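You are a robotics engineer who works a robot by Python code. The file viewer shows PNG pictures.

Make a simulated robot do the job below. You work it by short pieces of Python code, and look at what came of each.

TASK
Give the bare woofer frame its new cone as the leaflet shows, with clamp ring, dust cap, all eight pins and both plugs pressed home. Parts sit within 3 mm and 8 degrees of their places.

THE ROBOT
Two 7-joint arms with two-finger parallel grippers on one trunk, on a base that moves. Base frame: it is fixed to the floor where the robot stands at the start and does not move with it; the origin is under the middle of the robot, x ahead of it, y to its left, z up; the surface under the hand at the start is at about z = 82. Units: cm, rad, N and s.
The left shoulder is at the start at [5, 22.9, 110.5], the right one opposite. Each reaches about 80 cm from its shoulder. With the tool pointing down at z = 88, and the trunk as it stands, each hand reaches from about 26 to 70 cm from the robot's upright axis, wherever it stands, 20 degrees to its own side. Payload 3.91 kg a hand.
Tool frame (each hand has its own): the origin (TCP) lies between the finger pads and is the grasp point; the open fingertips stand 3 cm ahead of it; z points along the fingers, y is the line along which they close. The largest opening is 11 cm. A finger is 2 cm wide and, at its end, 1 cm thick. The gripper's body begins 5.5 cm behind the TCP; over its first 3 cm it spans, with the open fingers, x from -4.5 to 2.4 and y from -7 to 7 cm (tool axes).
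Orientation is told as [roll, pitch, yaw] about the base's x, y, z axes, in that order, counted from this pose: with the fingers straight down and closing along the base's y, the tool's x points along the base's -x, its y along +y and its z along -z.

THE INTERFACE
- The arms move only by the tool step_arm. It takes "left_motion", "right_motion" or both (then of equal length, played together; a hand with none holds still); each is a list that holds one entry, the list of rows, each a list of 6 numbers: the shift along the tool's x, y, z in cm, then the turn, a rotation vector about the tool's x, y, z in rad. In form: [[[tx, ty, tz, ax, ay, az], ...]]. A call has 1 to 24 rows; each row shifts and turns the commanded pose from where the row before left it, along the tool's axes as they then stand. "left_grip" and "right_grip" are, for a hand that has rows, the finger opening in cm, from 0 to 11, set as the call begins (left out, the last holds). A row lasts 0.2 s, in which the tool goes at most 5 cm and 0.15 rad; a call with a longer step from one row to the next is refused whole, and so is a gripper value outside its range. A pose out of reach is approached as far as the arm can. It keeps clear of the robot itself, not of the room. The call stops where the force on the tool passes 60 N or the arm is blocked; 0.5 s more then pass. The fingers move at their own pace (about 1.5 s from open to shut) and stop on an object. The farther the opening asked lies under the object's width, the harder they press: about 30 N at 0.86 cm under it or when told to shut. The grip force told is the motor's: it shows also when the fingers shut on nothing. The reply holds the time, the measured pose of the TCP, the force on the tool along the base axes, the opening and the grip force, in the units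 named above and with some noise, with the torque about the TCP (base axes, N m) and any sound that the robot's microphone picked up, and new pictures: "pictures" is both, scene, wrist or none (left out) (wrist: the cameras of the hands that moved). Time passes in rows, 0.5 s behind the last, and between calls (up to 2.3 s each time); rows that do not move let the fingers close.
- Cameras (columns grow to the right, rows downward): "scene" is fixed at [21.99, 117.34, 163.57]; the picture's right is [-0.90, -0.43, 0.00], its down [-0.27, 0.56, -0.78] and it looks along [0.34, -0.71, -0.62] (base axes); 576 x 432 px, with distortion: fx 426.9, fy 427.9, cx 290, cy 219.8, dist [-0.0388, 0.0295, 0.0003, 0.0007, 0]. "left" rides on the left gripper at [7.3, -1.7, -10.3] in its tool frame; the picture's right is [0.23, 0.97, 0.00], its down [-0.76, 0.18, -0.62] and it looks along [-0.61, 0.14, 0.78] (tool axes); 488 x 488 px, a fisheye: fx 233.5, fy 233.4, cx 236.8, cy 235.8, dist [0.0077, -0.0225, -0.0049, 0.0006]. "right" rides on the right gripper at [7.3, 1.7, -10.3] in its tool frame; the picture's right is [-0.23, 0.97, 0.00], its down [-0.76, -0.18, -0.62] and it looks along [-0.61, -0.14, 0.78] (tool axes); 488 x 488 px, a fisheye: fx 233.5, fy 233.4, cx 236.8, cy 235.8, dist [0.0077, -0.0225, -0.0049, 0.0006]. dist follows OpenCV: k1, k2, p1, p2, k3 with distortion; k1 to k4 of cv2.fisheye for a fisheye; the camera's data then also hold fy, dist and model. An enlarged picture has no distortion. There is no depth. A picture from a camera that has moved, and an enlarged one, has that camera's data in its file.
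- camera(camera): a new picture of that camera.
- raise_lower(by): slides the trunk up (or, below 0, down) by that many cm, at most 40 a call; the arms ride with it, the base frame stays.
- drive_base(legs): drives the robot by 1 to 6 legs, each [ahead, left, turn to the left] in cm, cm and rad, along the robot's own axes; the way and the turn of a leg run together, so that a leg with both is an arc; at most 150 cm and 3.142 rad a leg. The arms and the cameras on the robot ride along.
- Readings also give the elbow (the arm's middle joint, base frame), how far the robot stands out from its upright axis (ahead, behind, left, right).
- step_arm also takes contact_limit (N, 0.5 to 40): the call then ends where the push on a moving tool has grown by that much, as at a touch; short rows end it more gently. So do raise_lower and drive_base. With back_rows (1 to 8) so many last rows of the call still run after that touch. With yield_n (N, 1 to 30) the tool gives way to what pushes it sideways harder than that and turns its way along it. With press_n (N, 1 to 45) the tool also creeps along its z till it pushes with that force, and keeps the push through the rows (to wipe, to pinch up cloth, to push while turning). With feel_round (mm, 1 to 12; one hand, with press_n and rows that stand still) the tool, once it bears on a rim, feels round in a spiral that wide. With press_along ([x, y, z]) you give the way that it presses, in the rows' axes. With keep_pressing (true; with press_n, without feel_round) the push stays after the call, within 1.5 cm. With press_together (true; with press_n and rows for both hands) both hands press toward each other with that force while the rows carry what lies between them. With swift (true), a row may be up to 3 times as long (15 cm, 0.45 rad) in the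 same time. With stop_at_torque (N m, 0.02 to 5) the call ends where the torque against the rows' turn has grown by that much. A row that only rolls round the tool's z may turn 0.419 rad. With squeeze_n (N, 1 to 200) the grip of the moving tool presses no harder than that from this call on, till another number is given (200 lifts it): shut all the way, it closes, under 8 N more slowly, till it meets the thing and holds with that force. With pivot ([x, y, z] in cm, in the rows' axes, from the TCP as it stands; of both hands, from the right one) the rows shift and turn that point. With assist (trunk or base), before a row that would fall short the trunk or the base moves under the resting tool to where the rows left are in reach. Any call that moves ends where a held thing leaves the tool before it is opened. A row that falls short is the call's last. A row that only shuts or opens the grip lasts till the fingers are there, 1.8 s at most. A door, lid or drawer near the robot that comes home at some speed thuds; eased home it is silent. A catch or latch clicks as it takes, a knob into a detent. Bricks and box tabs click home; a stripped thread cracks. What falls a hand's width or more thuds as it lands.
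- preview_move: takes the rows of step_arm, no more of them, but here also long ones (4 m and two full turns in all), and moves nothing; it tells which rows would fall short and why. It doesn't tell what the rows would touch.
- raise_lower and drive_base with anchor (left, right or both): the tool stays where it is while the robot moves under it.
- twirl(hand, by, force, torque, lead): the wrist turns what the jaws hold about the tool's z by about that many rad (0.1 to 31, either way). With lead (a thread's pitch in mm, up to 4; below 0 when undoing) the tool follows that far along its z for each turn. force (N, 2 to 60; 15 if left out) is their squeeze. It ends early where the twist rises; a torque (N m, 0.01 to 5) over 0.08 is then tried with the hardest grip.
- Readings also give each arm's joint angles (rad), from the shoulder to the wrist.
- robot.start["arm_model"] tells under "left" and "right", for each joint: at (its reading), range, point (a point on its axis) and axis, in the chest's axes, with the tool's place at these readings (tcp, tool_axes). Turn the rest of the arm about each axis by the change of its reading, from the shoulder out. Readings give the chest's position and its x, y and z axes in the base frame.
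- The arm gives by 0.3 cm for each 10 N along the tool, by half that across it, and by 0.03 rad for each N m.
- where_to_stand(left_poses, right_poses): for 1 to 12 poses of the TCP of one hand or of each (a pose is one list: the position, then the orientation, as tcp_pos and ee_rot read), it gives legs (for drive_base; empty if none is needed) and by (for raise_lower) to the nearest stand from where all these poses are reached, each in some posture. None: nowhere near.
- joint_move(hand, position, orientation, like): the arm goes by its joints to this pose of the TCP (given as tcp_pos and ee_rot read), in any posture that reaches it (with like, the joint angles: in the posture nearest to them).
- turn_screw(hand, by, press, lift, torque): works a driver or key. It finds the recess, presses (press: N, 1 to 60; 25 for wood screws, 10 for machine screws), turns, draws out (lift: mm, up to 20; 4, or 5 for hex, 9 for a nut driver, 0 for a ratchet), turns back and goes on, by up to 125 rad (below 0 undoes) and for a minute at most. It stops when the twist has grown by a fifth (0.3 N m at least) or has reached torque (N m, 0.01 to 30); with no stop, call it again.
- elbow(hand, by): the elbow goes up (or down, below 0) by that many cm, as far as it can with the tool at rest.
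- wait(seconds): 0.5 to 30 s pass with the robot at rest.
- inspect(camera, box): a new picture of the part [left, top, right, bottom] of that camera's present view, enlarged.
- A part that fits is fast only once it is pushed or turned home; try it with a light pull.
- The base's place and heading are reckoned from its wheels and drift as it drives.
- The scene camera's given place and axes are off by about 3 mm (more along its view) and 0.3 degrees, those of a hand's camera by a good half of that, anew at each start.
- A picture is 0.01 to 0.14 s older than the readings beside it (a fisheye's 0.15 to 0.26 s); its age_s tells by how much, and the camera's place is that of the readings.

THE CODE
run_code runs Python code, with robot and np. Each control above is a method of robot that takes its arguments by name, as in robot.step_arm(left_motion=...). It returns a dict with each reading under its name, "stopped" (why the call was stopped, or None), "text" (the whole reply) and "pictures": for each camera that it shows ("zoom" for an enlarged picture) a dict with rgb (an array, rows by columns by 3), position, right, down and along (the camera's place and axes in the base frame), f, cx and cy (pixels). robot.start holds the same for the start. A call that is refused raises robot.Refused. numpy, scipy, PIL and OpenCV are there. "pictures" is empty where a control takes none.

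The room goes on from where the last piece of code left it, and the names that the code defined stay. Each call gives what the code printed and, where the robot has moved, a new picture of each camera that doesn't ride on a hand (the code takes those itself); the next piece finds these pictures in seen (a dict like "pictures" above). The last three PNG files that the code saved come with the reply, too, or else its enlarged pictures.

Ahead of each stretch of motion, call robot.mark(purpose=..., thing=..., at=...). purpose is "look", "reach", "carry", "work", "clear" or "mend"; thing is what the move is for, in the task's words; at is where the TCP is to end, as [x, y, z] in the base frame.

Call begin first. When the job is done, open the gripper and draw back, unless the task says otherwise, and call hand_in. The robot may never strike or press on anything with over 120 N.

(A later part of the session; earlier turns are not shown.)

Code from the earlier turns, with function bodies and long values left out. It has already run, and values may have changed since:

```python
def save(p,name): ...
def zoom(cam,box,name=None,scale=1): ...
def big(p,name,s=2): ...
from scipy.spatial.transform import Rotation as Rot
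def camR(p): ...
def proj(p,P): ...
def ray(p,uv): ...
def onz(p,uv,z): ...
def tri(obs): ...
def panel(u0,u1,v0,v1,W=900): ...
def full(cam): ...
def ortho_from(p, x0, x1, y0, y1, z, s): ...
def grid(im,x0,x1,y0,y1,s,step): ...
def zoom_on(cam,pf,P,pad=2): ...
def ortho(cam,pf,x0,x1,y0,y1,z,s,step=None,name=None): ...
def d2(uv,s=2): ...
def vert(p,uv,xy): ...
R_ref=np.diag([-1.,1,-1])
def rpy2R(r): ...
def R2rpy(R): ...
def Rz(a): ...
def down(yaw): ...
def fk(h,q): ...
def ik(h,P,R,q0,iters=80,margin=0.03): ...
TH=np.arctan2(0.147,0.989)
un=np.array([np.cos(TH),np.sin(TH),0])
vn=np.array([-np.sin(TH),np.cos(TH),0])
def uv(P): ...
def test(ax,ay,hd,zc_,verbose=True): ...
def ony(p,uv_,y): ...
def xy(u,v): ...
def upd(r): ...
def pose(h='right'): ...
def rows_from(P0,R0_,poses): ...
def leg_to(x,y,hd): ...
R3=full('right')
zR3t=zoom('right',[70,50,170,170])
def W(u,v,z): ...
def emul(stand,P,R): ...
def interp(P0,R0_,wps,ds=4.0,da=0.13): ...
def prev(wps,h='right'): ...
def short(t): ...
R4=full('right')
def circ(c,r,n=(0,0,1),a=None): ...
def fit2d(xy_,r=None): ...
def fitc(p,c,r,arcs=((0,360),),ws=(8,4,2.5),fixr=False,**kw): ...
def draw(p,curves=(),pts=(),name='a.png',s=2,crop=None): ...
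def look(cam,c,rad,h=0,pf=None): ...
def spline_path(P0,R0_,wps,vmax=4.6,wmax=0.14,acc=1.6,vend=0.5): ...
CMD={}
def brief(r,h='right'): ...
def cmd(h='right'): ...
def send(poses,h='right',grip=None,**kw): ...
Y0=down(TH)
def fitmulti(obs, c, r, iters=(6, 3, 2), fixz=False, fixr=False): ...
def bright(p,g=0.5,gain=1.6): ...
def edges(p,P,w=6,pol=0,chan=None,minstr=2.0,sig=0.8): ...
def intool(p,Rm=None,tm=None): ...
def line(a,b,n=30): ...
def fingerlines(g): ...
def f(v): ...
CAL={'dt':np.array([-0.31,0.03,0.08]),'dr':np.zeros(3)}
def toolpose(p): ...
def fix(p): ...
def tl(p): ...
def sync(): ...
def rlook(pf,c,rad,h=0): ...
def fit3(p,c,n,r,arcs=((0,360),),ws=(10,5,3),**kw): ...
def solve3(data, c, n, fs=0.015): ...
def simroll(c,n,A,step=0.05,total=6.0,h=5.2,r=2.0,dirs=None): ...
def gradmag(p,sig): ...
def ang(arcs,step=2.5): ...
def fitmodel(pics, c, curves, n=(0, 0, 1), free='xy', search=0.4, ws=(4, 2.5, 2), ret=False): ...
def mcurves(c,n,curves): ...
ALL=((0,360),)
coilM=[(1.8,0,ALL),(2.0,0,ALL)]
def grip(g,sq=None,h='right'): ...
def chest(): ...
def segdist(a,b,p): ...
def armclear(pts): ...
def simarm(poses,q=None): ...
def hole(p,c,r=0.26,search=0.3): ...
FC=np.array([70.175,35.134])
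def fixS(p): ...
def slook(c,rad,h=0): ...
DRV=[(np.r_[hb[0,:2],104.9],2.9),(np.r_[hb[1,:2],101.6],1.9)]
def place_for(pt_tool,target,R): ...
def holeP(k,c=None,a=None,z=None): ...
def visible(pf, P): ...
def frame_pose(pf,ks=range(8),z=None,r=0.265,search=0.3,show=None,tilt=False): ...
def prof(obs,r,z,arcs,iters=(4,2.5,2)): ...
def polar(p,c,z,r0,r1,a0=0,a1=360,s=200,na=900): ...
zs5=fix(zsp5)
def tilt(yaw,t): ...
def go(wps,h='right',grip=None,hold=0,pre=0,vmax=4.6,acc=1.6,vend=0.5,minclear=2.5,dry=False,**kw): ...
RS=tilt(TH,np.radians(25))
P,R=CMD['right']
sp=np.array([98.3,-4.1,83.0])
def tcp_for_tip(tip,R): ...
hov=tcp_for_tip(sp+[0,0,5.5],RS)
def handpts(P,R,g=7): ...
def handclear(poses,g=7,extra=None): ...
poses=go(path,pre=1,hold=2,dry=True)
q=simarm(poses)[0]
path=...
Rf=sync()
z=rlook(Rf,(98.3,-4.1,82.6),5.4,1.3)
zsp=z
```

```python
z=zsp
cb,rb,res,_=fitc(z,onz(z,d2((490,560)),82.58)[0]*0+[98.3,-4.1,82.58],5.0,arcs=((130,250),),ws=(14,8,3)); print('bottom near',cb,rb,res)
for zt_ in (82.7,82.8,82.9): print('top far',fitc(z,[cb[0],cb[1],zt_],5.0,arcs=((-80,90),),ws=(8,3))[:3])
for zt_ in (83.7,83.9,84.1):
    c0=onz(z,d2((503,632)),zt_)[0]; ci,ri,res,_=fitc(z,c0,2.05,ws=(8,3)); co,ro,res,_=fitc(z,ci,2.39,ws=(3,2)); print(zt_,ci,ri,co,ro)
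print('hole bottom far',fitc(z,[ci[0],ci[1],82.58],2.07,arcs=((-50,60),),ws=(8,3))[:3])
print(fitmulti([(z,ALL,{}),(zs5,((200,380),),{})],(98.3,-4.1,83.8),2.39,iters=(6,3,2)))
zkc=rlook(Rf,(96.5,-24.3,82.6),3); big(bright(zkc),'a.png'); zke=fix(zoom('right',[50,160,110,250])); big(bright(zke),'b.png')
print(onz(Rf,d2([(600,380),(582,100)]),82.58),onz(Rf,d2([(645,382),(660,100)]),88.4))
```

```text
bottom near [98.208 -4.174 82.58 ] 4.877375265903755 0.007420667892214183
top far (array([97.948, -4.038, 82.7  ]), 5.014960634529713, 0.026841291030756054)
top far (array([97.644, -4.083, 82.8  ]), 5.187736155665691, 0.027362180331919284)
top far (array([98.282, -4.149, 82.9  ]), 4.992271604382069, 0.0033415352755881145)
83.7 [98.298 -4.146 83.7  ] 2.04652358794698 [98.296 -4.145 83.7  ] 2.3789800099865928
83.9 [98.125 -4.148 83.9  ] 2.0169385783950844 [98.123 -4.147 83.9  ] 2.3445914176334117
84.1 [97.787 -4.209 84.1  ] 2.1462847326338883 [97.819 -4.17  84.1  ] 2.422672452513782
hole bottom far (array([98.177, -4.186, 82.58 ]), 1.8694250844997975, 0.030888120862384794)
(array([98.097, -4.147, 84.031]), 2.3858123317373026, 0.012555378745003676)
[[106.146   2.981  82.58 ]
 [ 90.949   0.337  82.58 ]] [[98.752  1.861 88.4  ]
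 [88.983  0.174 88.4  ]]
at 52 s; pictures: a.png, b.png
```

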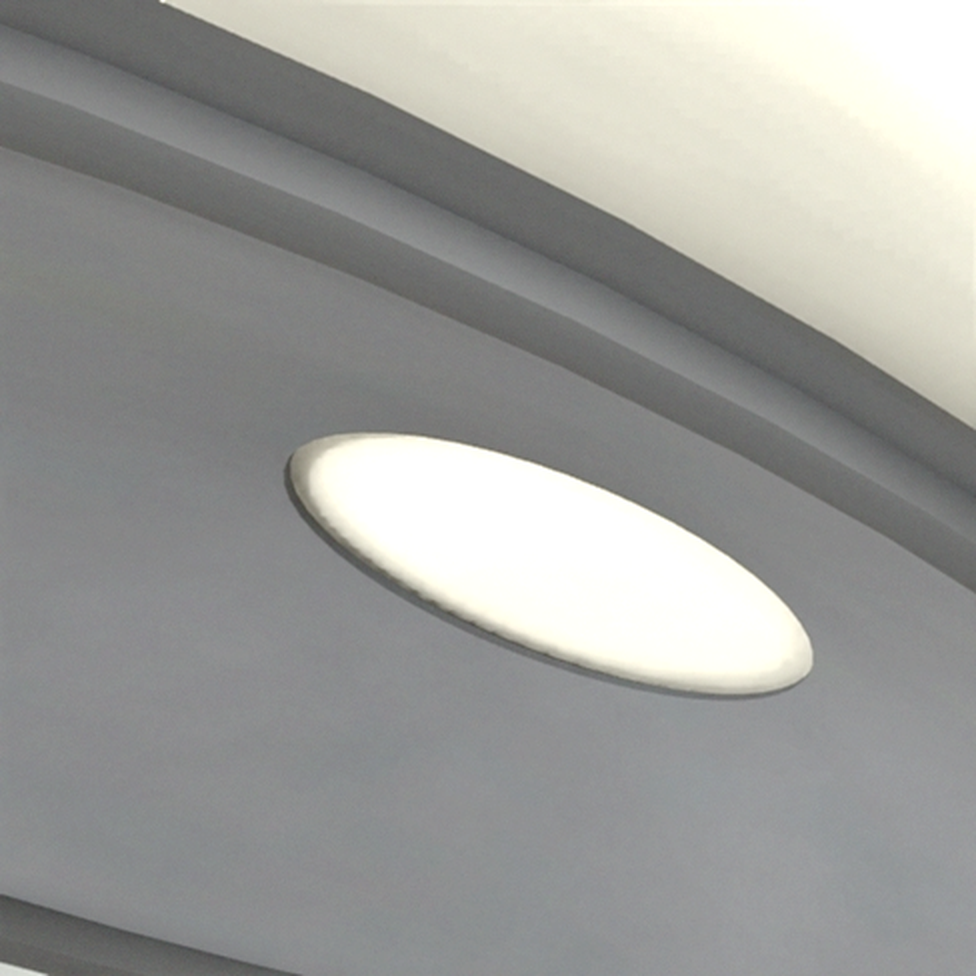

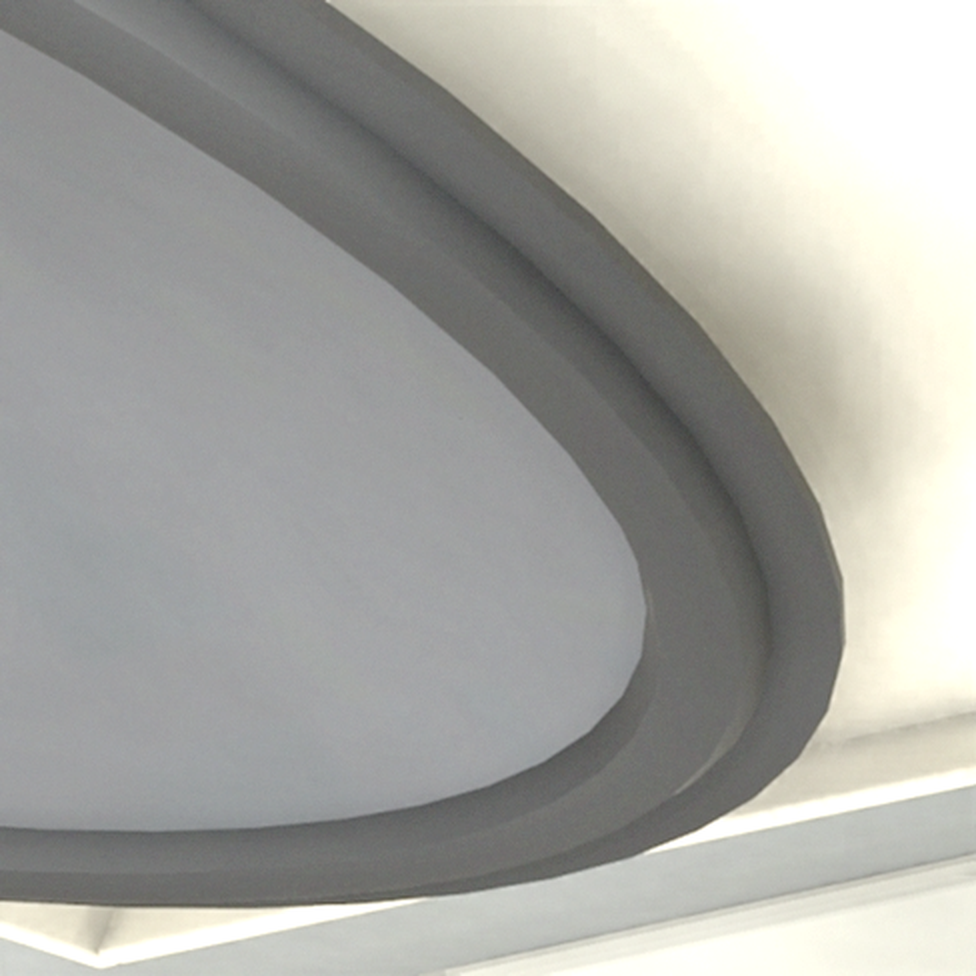

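```python
sp=np.array([98.29,-4.147,0])
def spT(zcorner): return tcp_for_tip(sp+0.42*un+[0,0,zcorner+0.423],RS)
r=go([(spT(84.6),RS)],vmax=1.5,contact_limit=3)
Rf=sync(); z=rlook(Rf,(98.3,-4.1,82.6),5.4,1.3)
spM=[(2.047,0,ALL),(2.38,0,ALL),(4.99,-0.8,((-80,80),))]
cs_,_,res=fitmodel(z,(98.29,-4.147,83.7),spM,free='xyz',search=0.3); print(cs_,res,CMD['right'][0]-spT(84.6))
draw(z,mcurves(cs_,(0,0,1),spM),[],'a.png')
if not r['stopped']:
    sp=np.r_[cs_[:2],0]; dz=cs_[2]-83.7
    r=send([(spT(zz+dz),RS) for zz in (84.3,84.0,83.7,83.45,83.25,83.1,83.0,82.9,82.8,82.7)],contact_limit=2.5)
    Rf=sync(); z=rlook(Rf,(98.3,-4.1,82.6),5.4,1.3); P,R=CMD['right']
    cs_,_,res=fitmodel(z,cs_,spM,free='xyz',search=0.2); print(cs_,res,'low corner',P+R@[1,0,3],'collar in tool',R.T@(cs_-P)); big(z,'b.png')
```

```text
t 53.9 right pos [97.36, -4.28, 87.64] rot [0.0, -0.432, 0.145] F [-1.2, 0.6, -0.4] T [-0.01, -0.02, -0.01] gap 6.60 gf 0.0 elbow [65.05, -8.81, 122.5] q [1.475, 1.478, -2.456, 0.84, 2.295, -0.466, 0.094] chest z 124.4
   right joints allow a turn about the tool's z of: [2.793, -3.142]
   off cmd [-0.09 -0.01 -0.1 ] [-0.001  0.004 -0.003]
[98.306 -4.213 83.632] 0.002853625000559301 [-0.038 -0.122 -0.102]
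t 56.6 right pos [97.38, -4.17, 85.87] rot [0.001, -0.441, 0.149] F [-0.1, 0.2, 0.7] T [-0.02, -0.04, 0.02] gap 6.60 gf 0.1 elbow [65.41, -8.15, 120.87] q [1.203, 1.442, -2.231, 0.787, 2.4, -0.438, 0.012] chest z 124.1
   right joints allow a turn about the tool's z of: [2.967, -2.967]
   stopped in row 10 (right hand): the force on the tool changed by as much as was asked; the commanded pose now lies on the row's line, as far along as the tool got
[98.353 -4.155 83.764] 0.0026877691298079487 low corner [97.949 -4.218 82.8  ] collar in tool [0.217 0.003 2.305]
at 57 s; pictures: scene, a.png, b.png
```

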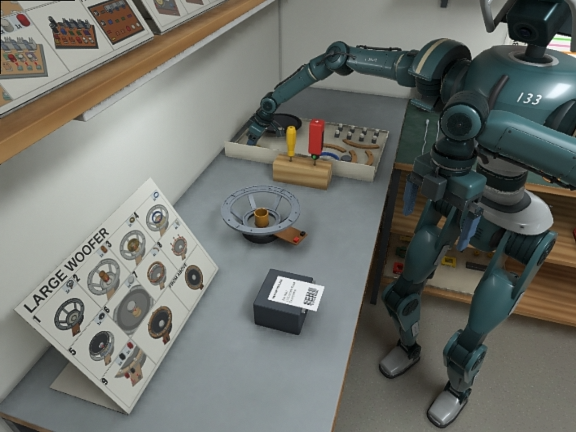

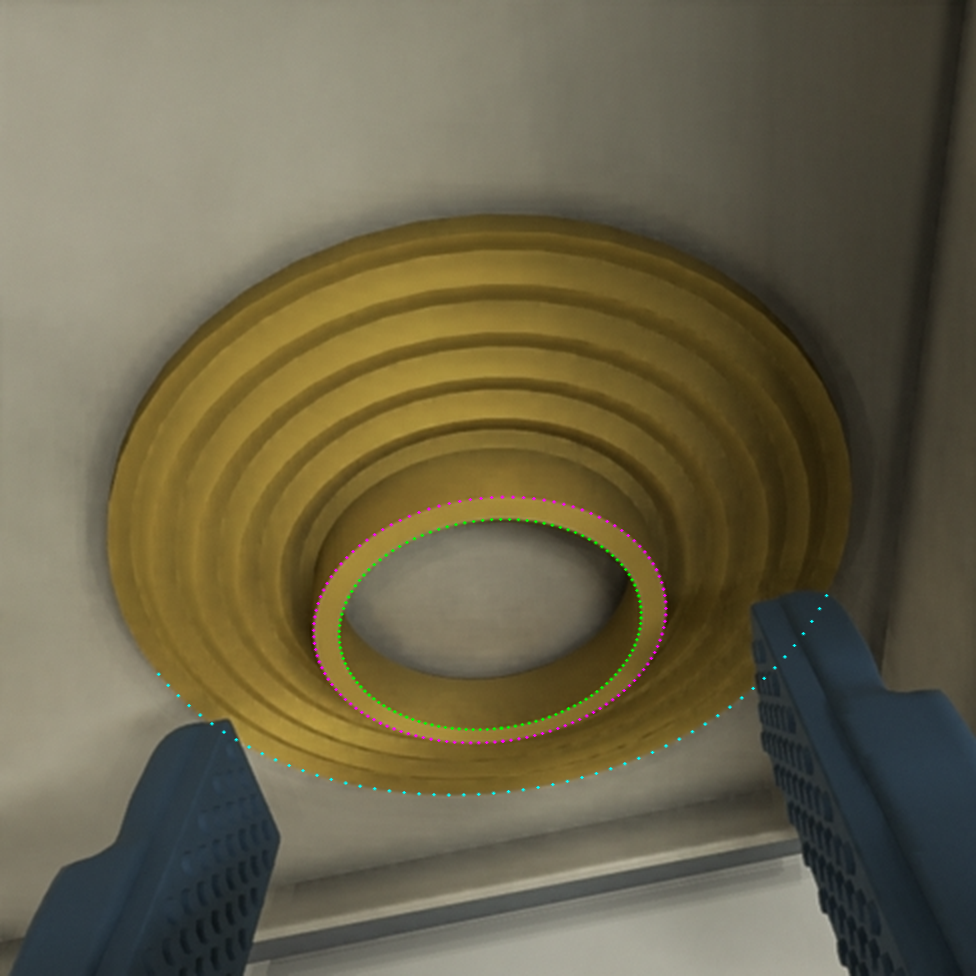

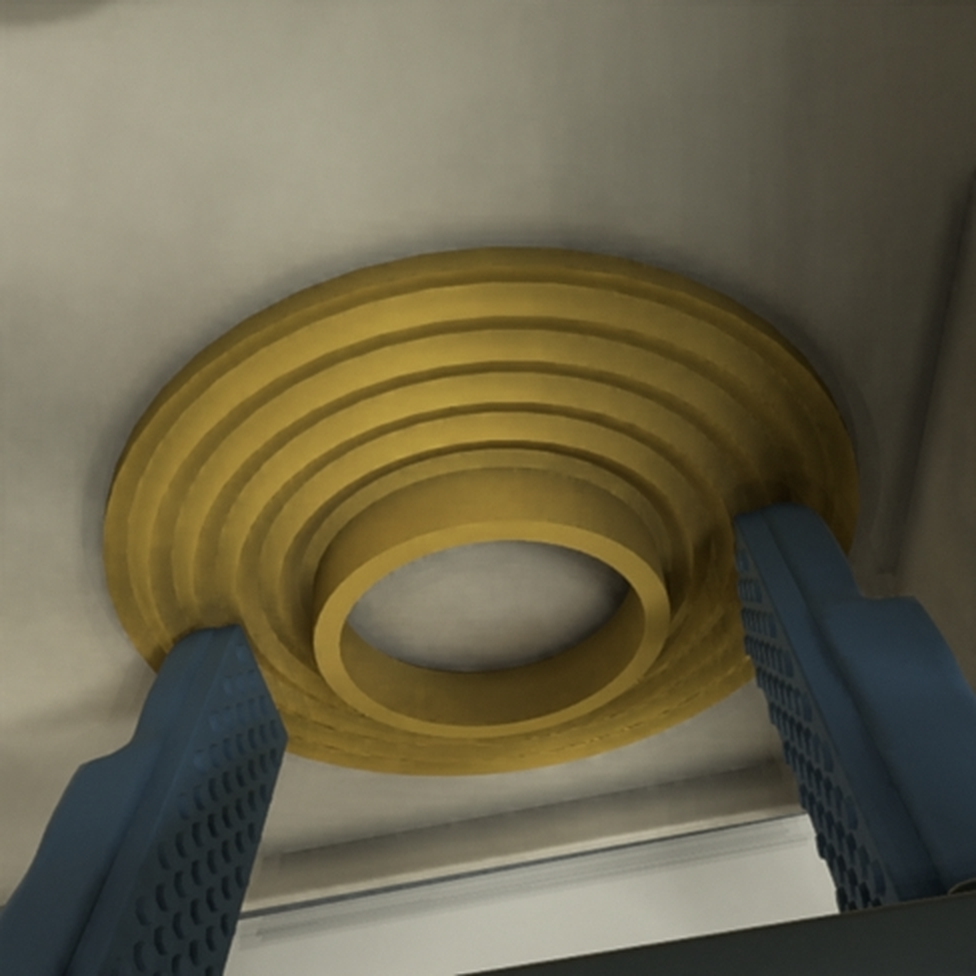

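```python
P,R=CMD['right']; robot.mark(purpose='reach',thing='spider',at=list(P+[0,0,0.12]))
r=send([(P+[0,0,0.12],R)]); r=grip(0,15)
Rf=sync(); P,R=CMD['right']; z=rlook(Rf,(98.3,-4.1,82.6),5.4,1.3); big(z,'a.png')
spH=[(2.047,0,ALL),(2.38,0,((-40,40),(140,220))),(4.99,-0.8,((-50,50),))]
cs_,ns_,res=fitmodel(z,cs_,spH,free='xyzn',search=0.2); print(cs_,ns_,res,R.T@(cs_-P),R.T@ns_)
sp_t,spn_t=R.T@(cs_-P),R.T@ns_
hovF=place_for(sp_t,(*FC,93.5),RS)
path=[(P+[0,0,4],RS),(W(93,-17,97.5),RS),(W(90,-5,104),RS),(W(82,13,103),RS),(hovF,RS)]
poses=go(path,hold=2,dry=True); print(handclear(poses,5,circ(sp_t,5,spn_t)))
q=simarm(poses)[0]; print(simarm(interp(hovF,RS,[(hovF-[0,0,6],RS)]),q)[:2])
```

```text
t 57.0 right pos [97.35, -4.15, 85.96] rot [0.001, -0.441, 0.149] F [0.6, -0.8, -0.1] T [0.0, 0.0, 0.0] gap 6.60 gf 0.1 elbow [65.34, -8.31, 121.09] q [1.22, 1.452, -2.236, 0.805, 2.367, -0.436, 0.037] chest z 124.1
   right joints allow a turn about the tool's z of: [2.967, -2.967]
   off cmd [-0.22  0.13 -0.1 ] [-0.     0.003 -0.   ]
t 58.4 right pos [97.36, -4.18, 85.93] rot [-0.001, -0.441, 0.149] F [0.2, 0.2, 0.7] T [-0.02, 0.0, 0.03] gap 4.70 gf 15.1 elbow [65.32, -8.11, 121.13] q [1.215, 1.449, -2.234, 0.798, 2.372, -0.438, 0.033] chest z 124.1
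   left_mean force: [0.04, 0.06, -0.14]
   right_mean force: [0.06, -0.07, 0.06]
   right joints allow a turn about the tool's z of: [2.967, -2.967]
   off cmd [-0.21  0.1  -0.13] [-0.002  0.003 -0.001]
[98.234 -4.066 83.766] [-0.001 -0.     1.   ] 0.002804267739610289 [0.191 0.014 2.432] [-0.429  0.    -0.903]
19 rows; clear 8.5 q [ 1.48  1.03 -1.81  1.72  1.03 -1.34  1.8 ] elbow [ 66.6   5.7 122.1] max elbow z 124.1 every row is in reach
3.9
(array([ 1.373,  0.976, -1.852,  1.634,  0.956, -1.222,  1.853]), np.float64(6.512453724110012))
at 58 s; pictures: scene, a.png
```

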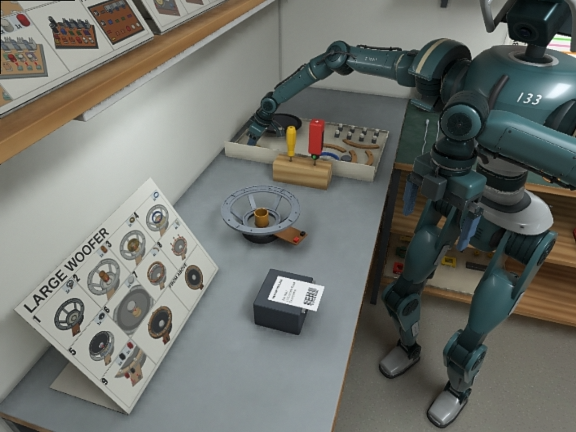

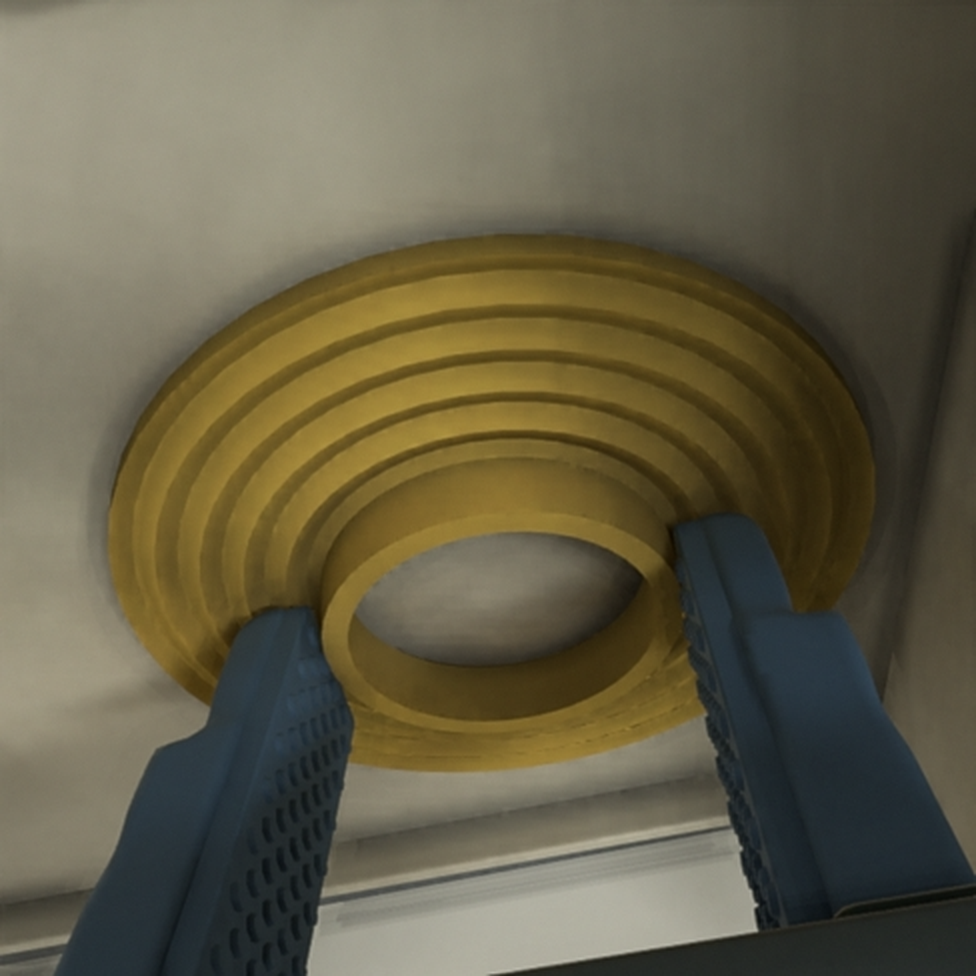

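```python
zs=slook((*FC,89.45),3); print('coil top by scene',fitmodel(zs,(*FC,89.45),coilM,search=0.2))
robot.mark(purpose='carry',thing='spider',at=list(place_for(sp_t,(*FC,87.7),RS)))
path=[(P+[0,0,3]-0.3*vn,RS),(P+[0,0,7.5]-0.5*vn,RS),(W(93,-15,99.5),RS),(W(89.5,-4,104),RS),(W(81,14,103),RS),(hovF,RS)]
r=go(path,hold=2)
Rf=sync(); P,R=CMD['right']; big(Rf,'a.png',2)
fc,fa=frame_pose(Rf)
z=rlook(Rf,P+R@sp_t-[0,0,1],5.4,1.3)
cs_,ns_,res=fitmodel(z,P+R@sp_t,spH,n=R@spn_t,free='xyzn',search=0.2); print(cs_,ns_,res,R.T@(cs_-P),R.T@ns_)
draw(z,mcurves(cs_,ns_,spH),[],'b.png'); big(slook((*FC,87),7,8),'c.png')
```

```text
coil top by scene (array([70.128, 35.189, 89.45 ]), array([0., 0., 1.]), 0.0036838332942313867)
t 62.3 right pos [69.41, 34.97, 95.86] rot [0.005, -0.43, 0.148] F [0.1, 0.3, 0.8] T [-0.03, 0.01, 0.0] gap 4.70 gf 14.5 elbow [66.68, 4.82, 119.86] q [1.353, 1.049, -1.627, 1.723, 0.986, -1.398, 1.745] chest z 123.8
   left_mean force: [-0.03, -0.15, -0.18]
   right_mean force: [0.01, -0.05, 0.07]
   right joints allow a turn about the tool's z of: [1.396, -4.887]
   off cmd [ 0.08 -0.02  0.07] [0.004 0.007 0.003]
frame from holes [0, 1, 2, 3, 4, 5, 6] [70.218 35.122 -0.229] yaw -7.35  res 0.0042
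[70.419 35.159 93.407] [ 0.013 -0.004  1.   ] 0.002035902682588908 [0.203 0.015 2.445] [-0.43  -0.    -0.903]
at 62 s; pictures: scene, a.png, b.png, c.png
```

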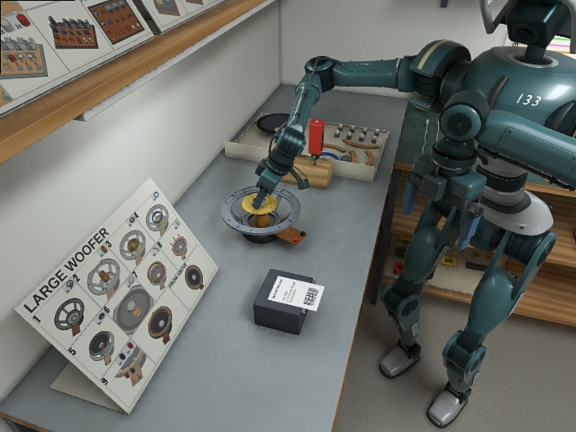

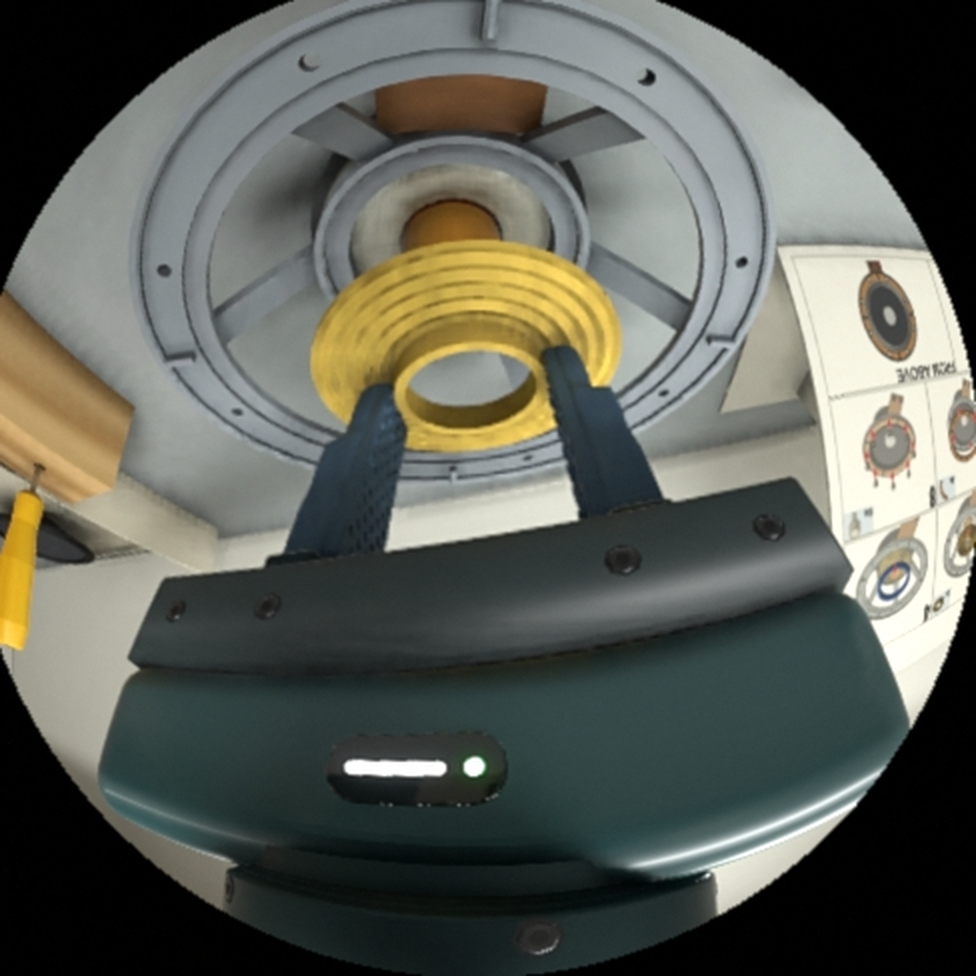

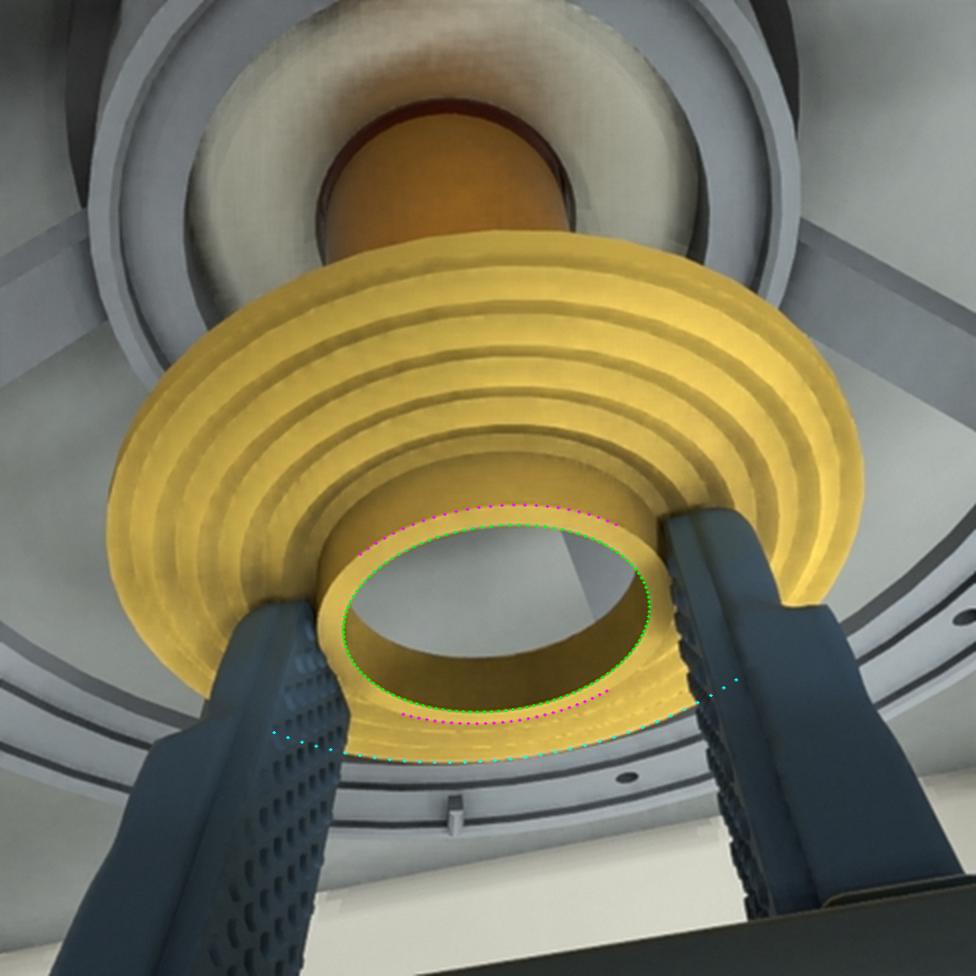

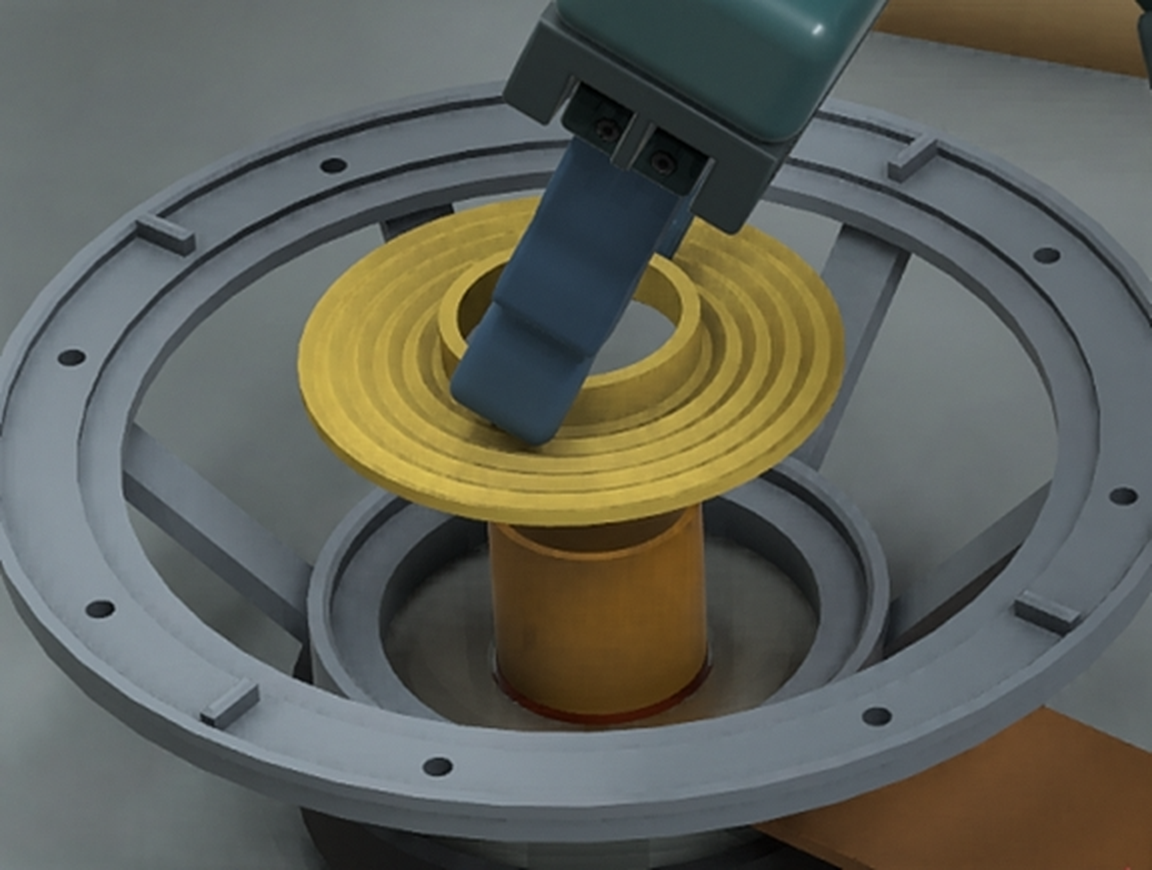

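```python
sp_t,spn_t=R.T@(cs_-P),R.T@ns_
def level(R,n_t):
    n=R@n_t; ax=np.cross(n,[0,0,1]); return Rot.from_rotvec(ax/np.linalg.norm(ax)*np.arcsin(np.linalg.norm(ax))).as_matrix()@R
RL=level(R,spn_t)
r=go([(place_for(sp_t,(fc[0],fc[1],89.45+fc[2]+1.12+0.45),RL),RL)],vmax=1.0,hold=2)
Rf=sync(); P,R=CMD['right']; fc,fa=frame_pose(Rf,tilt=True)
z=rlook(Rf,P+R@sp_t-[0,0,1],3.5,1.3)
cs_,ns_,res=fitmodel(z,P+R@sp_t,spH[:2],n=R@spn_t,free='xyzn',search=0.1); print(cs_,ns_,res,R.T@(cs_-P),R.T@ns_)
draw(z,[circ((fc[0],fc[1],89.45+fc[2]),1.8),circ((fc[0],fc[1],89.45+fc[2]),2.0)],[],'a.png'); big(slook((*FC,87),6,5),'b.png')
```

```text
t 63.6 right pos [69.18, 34.9, 93.06] rot [-0.002, -0.44, 0.15] F [0.2, -0.3, 0.2] T [0.04, 0.0, 0.02] gap 4.70 gf 14.8 elbow [66.13, 5.31, 119.27] q [1.307, 1.021, -1.667, 1.693, 0.937, -1.346, 1.789] chest z 124.1
   left_mean force: [-0.24, -0.06, -0.18]
   right_mean force: [-0.22, -0.3, 0.28]
   right joints allow a turn about the tool's z of: [1.222, -4.887]
   off cmd [-0.18 -0.08 -0.03] [-0.002  0.004 -0.001]
frame from holes [0, 1, 2, 3, 4, 5, 6] [70.1   35.143 -0.096] yaw -7.36 [ 0.    -0.002] res 0.0021
[70.109 35.04  90.841] [-0.     0.002  1.   ] 0.001489621372868788 [0.206 0.018 2.434] [-0.43  -0.001 -0.903]
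at 64 s; pictures: scene, a.png, b.png
```

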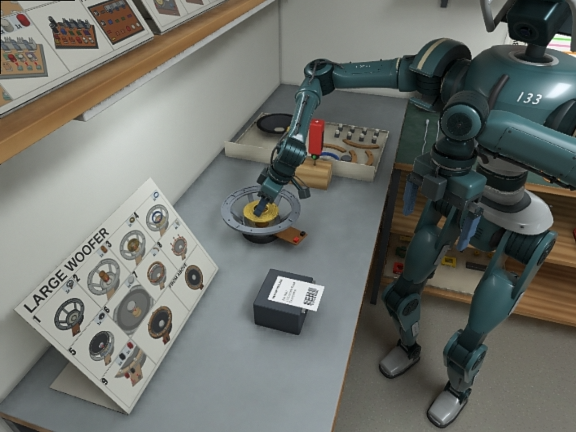

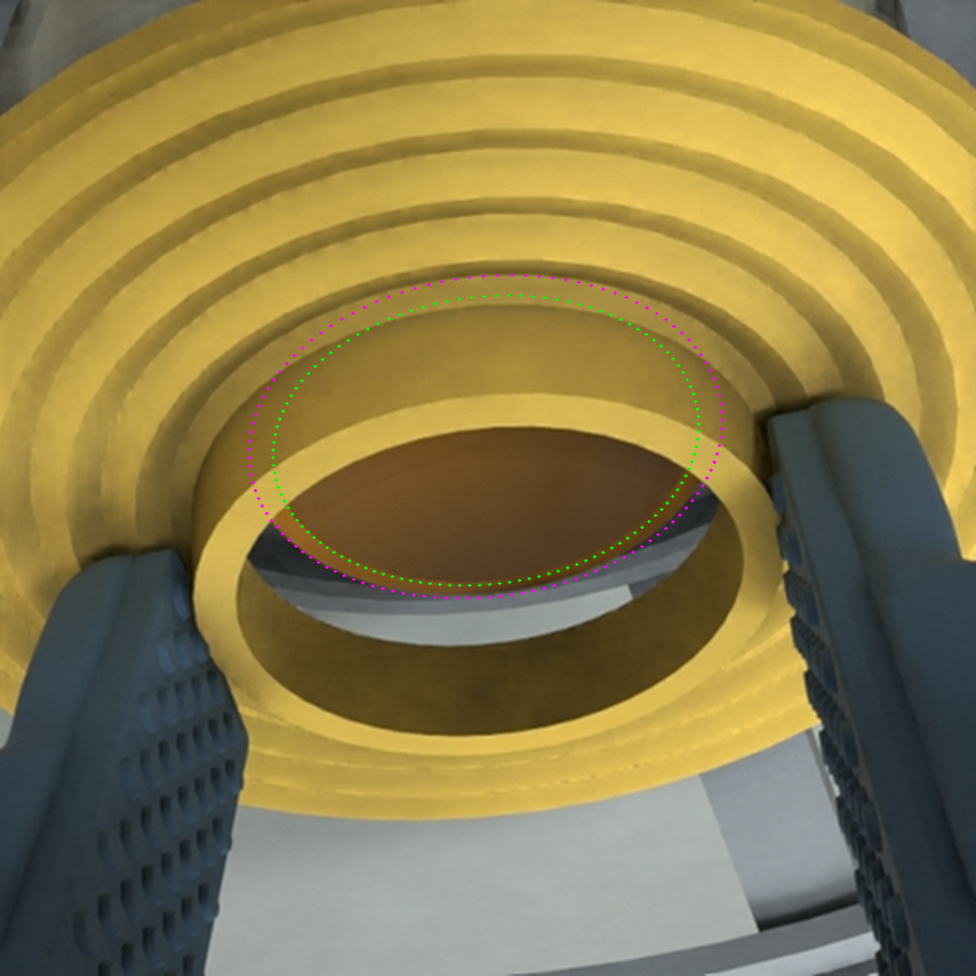

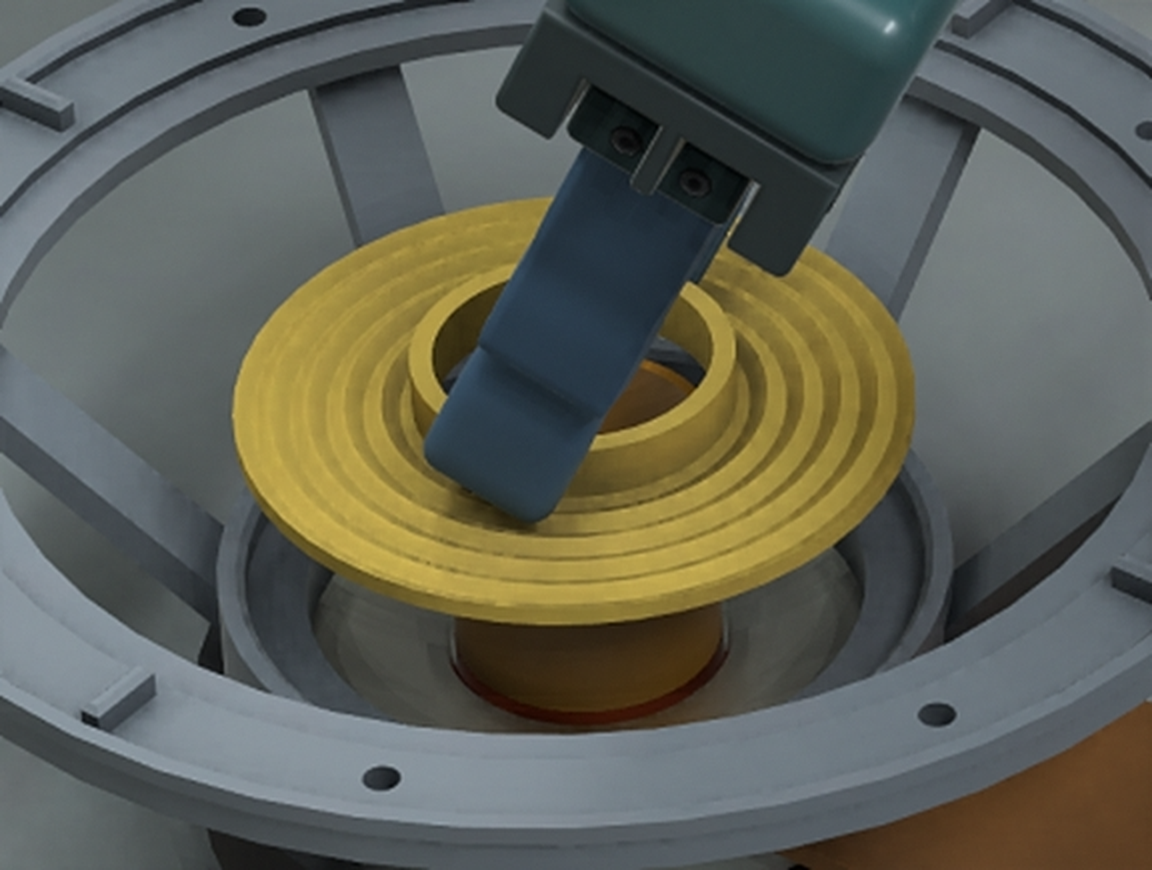

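```python
def descend(d,depths,**kw):
    P,R=cmd(); d=np.array([d[0],d[1],0.0])
    return send([(P+d-[0,0,z],R) for z in depths],**kw)
d=fc[:2]-cs_[:2]
r=descend(d,[0.02,0.1,0.2,0.35,0.5,0.65,0.85,1.1,1.4,1.7,2.0,2.3,2.55,2.8,3.0,3.15,3.3,3.45,3.6,3.75],contact_limit=2.5)
Rf=sync(); P,R=CMD['right']; fc,fa=frame_pose(Rf,tilt=True)
z=rlook(Rf,P+R@sp_t-[0,0,1],5.7,2.5); print('collar top',P+R@sp_t-[0,0,fc[2]])
big(z,'a.png'); big(slook((*FC,87),6,4),'b.png')
```

```text
t 67.9 right pos [69.15, 34.91, 89.88] rot [-0.002, -0.44, 0.15] F [-1.1, -0.2, 0.2] T [0.0, 0.0, -0.03] gap 4.70 gf 14.7 elbow [65.9, 6.29, 118.11] q [1.246, 0.99, -1.676, 1.644, 0.895, -1.29, 1.813] chest z 124.1
   right joints allow a turn about the tool's z of: [1.222, -5.061]
   stopped in row 19 (right hand): the force on the tool changed by as much as was asked; the commanded pose now lies on the row's line, as far along as the tool got
frame from holes [2, 3, 4, 5, 6] [70.23  35.078 -0.051] yaw -7.26 [-0.     0.002] res 0.0008
collar top [70.15  35.018 87.756]
at 68 s; pictures: scene, a.png, b.png
```

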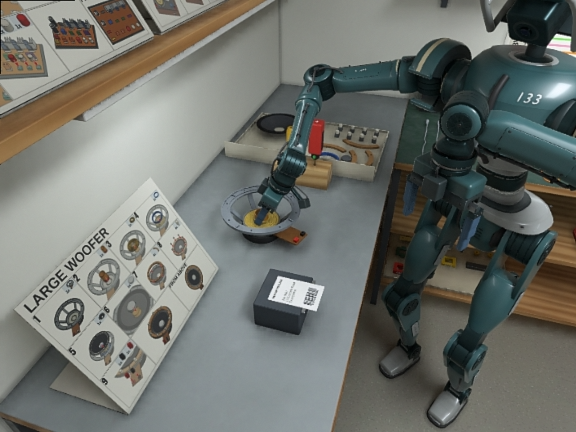

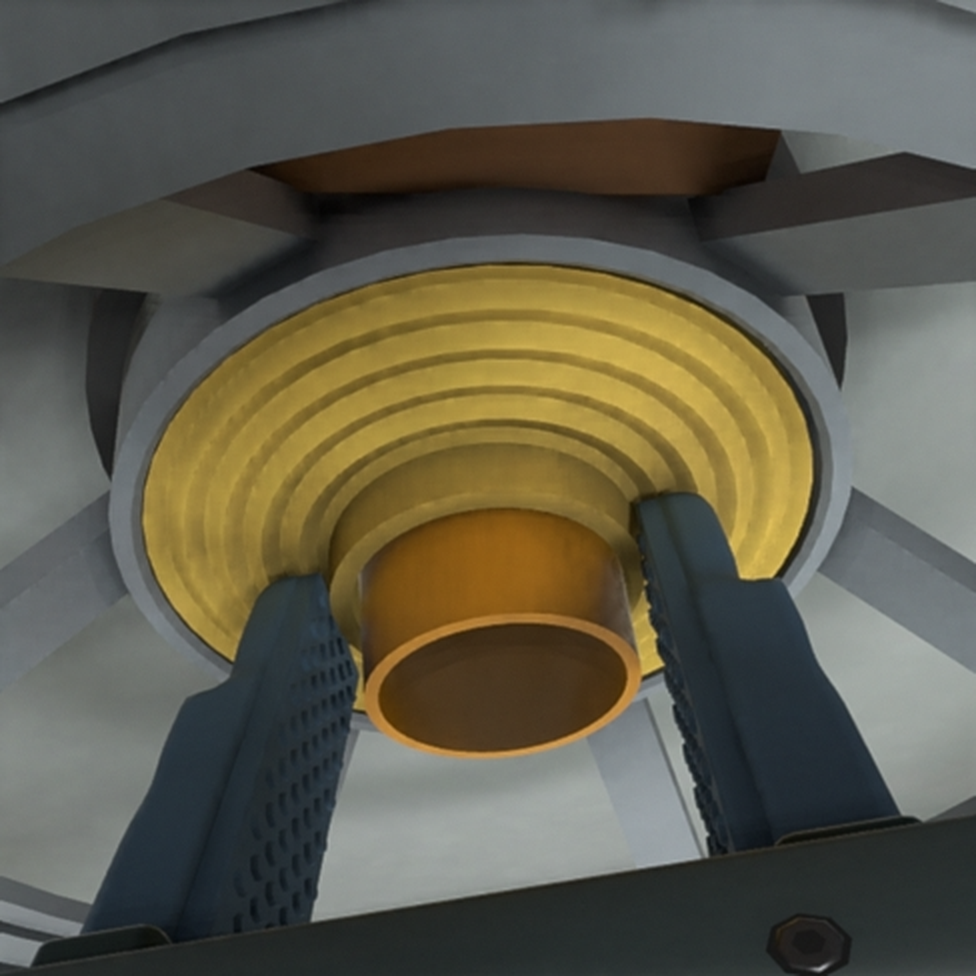

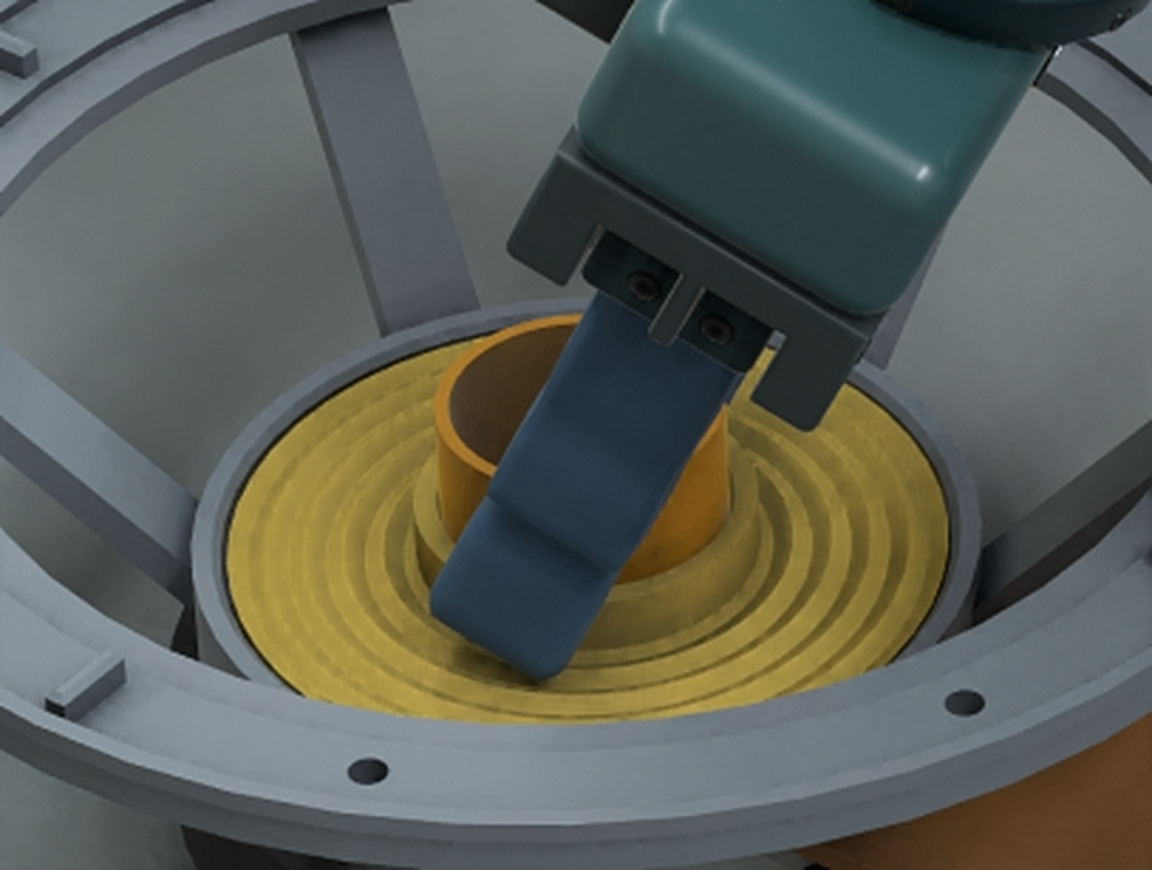

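```python
robot.mark(purpose='clear',thing='spider',at=list(P+[0,0,6]))
r=grip(6.4)
z=fix(zR3t); c0=onz(z,proj(z,onz(fix(R3),d2((246,281)),83.5))[0],83.5)[0]; print(c0)
for r0 in (4.2,5.05): print(fitc(z,c0,r0,ws=(6,3,2))[:3])
ci,ri,_,_=fitc(z,c0,4.2,ws=(6,3,2)); draw(z,[circ(ci,ri),circ(ci,5.05)],[],'a.png')
R4f=fix(R4); print(onz(R4f,d2((184,211),1.5),83.5))
RR=down(np.radians(52)); rg=np.array([69.2,-10.3,0]); hov=rg+[0,0,91.5]
Rf=sync(); P,R=CMD['right']
path=[(P+[0,0,6],R),(W(78,16,102),tilt(0.25,0.3)),(W(85,-2,104),tilt(0.5,0.1)),(W(82,-17,103),down(0.75)),(W(71,-21.5,98),RR),(hov,RR)]
poses=go(path,hold=2,dry=True); print(handclear(poses,11)); q=simarm(poses)[0]; print(simarm(interp(hov,RR,[(hov-[0,0,6],RR)]),q)[:2],handclear([(hov-[0,0,6],RR)],11))
```

```text
t 68.4 right pos [69.14, 34.91, 89.87] rot [-0.002, -0.44, 0.15] F [-0.1, -0.3, 1.0] T [0.01, 0.0, 0.01] gap 6.41 gf 0.0 elbow [65.9, 6.29, 118.11] q [1.246, 0.99, -1.676, 1.644, 0.895, -1.29, 1.813] chest z 124.1
   left_mean force: [-0.33, -0.82, -0.4]
   right_mean force: [-0.5, 0.23, -0.03]
   right joints allow a turn about the tool's z of: [1.222, -5.061]
   off cmd [-0.16  0.03 -0.13] [-0.001  0.002 -0.001]
[ 69.042 -10.41   83.5  ]
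(array([ 69.035, -10.369,  83.5  ]), 4.195016599026207, 0.005329553712500434)
(array([ 69.453, -10.805,  83.5  ]), 5.055518071929524, 0.007572276876483208)
[[69.056 -9.822 83.5  ]]
21 rows; clear 4.9 q [ 1.48  2.32 -2.01  1.95  1.43 -1.07 -0.14] elbow [ 48.9 -27.  125.1] max elbow z 126.0 every row is in reach
1.1
(array([ 1.563,  2.223, -2.242,  1.837,  1.368, -0.92 , -0.112]), np.float64(7.174851352924341)) 2.9
at 68 s; pictures: scene, a.png
```

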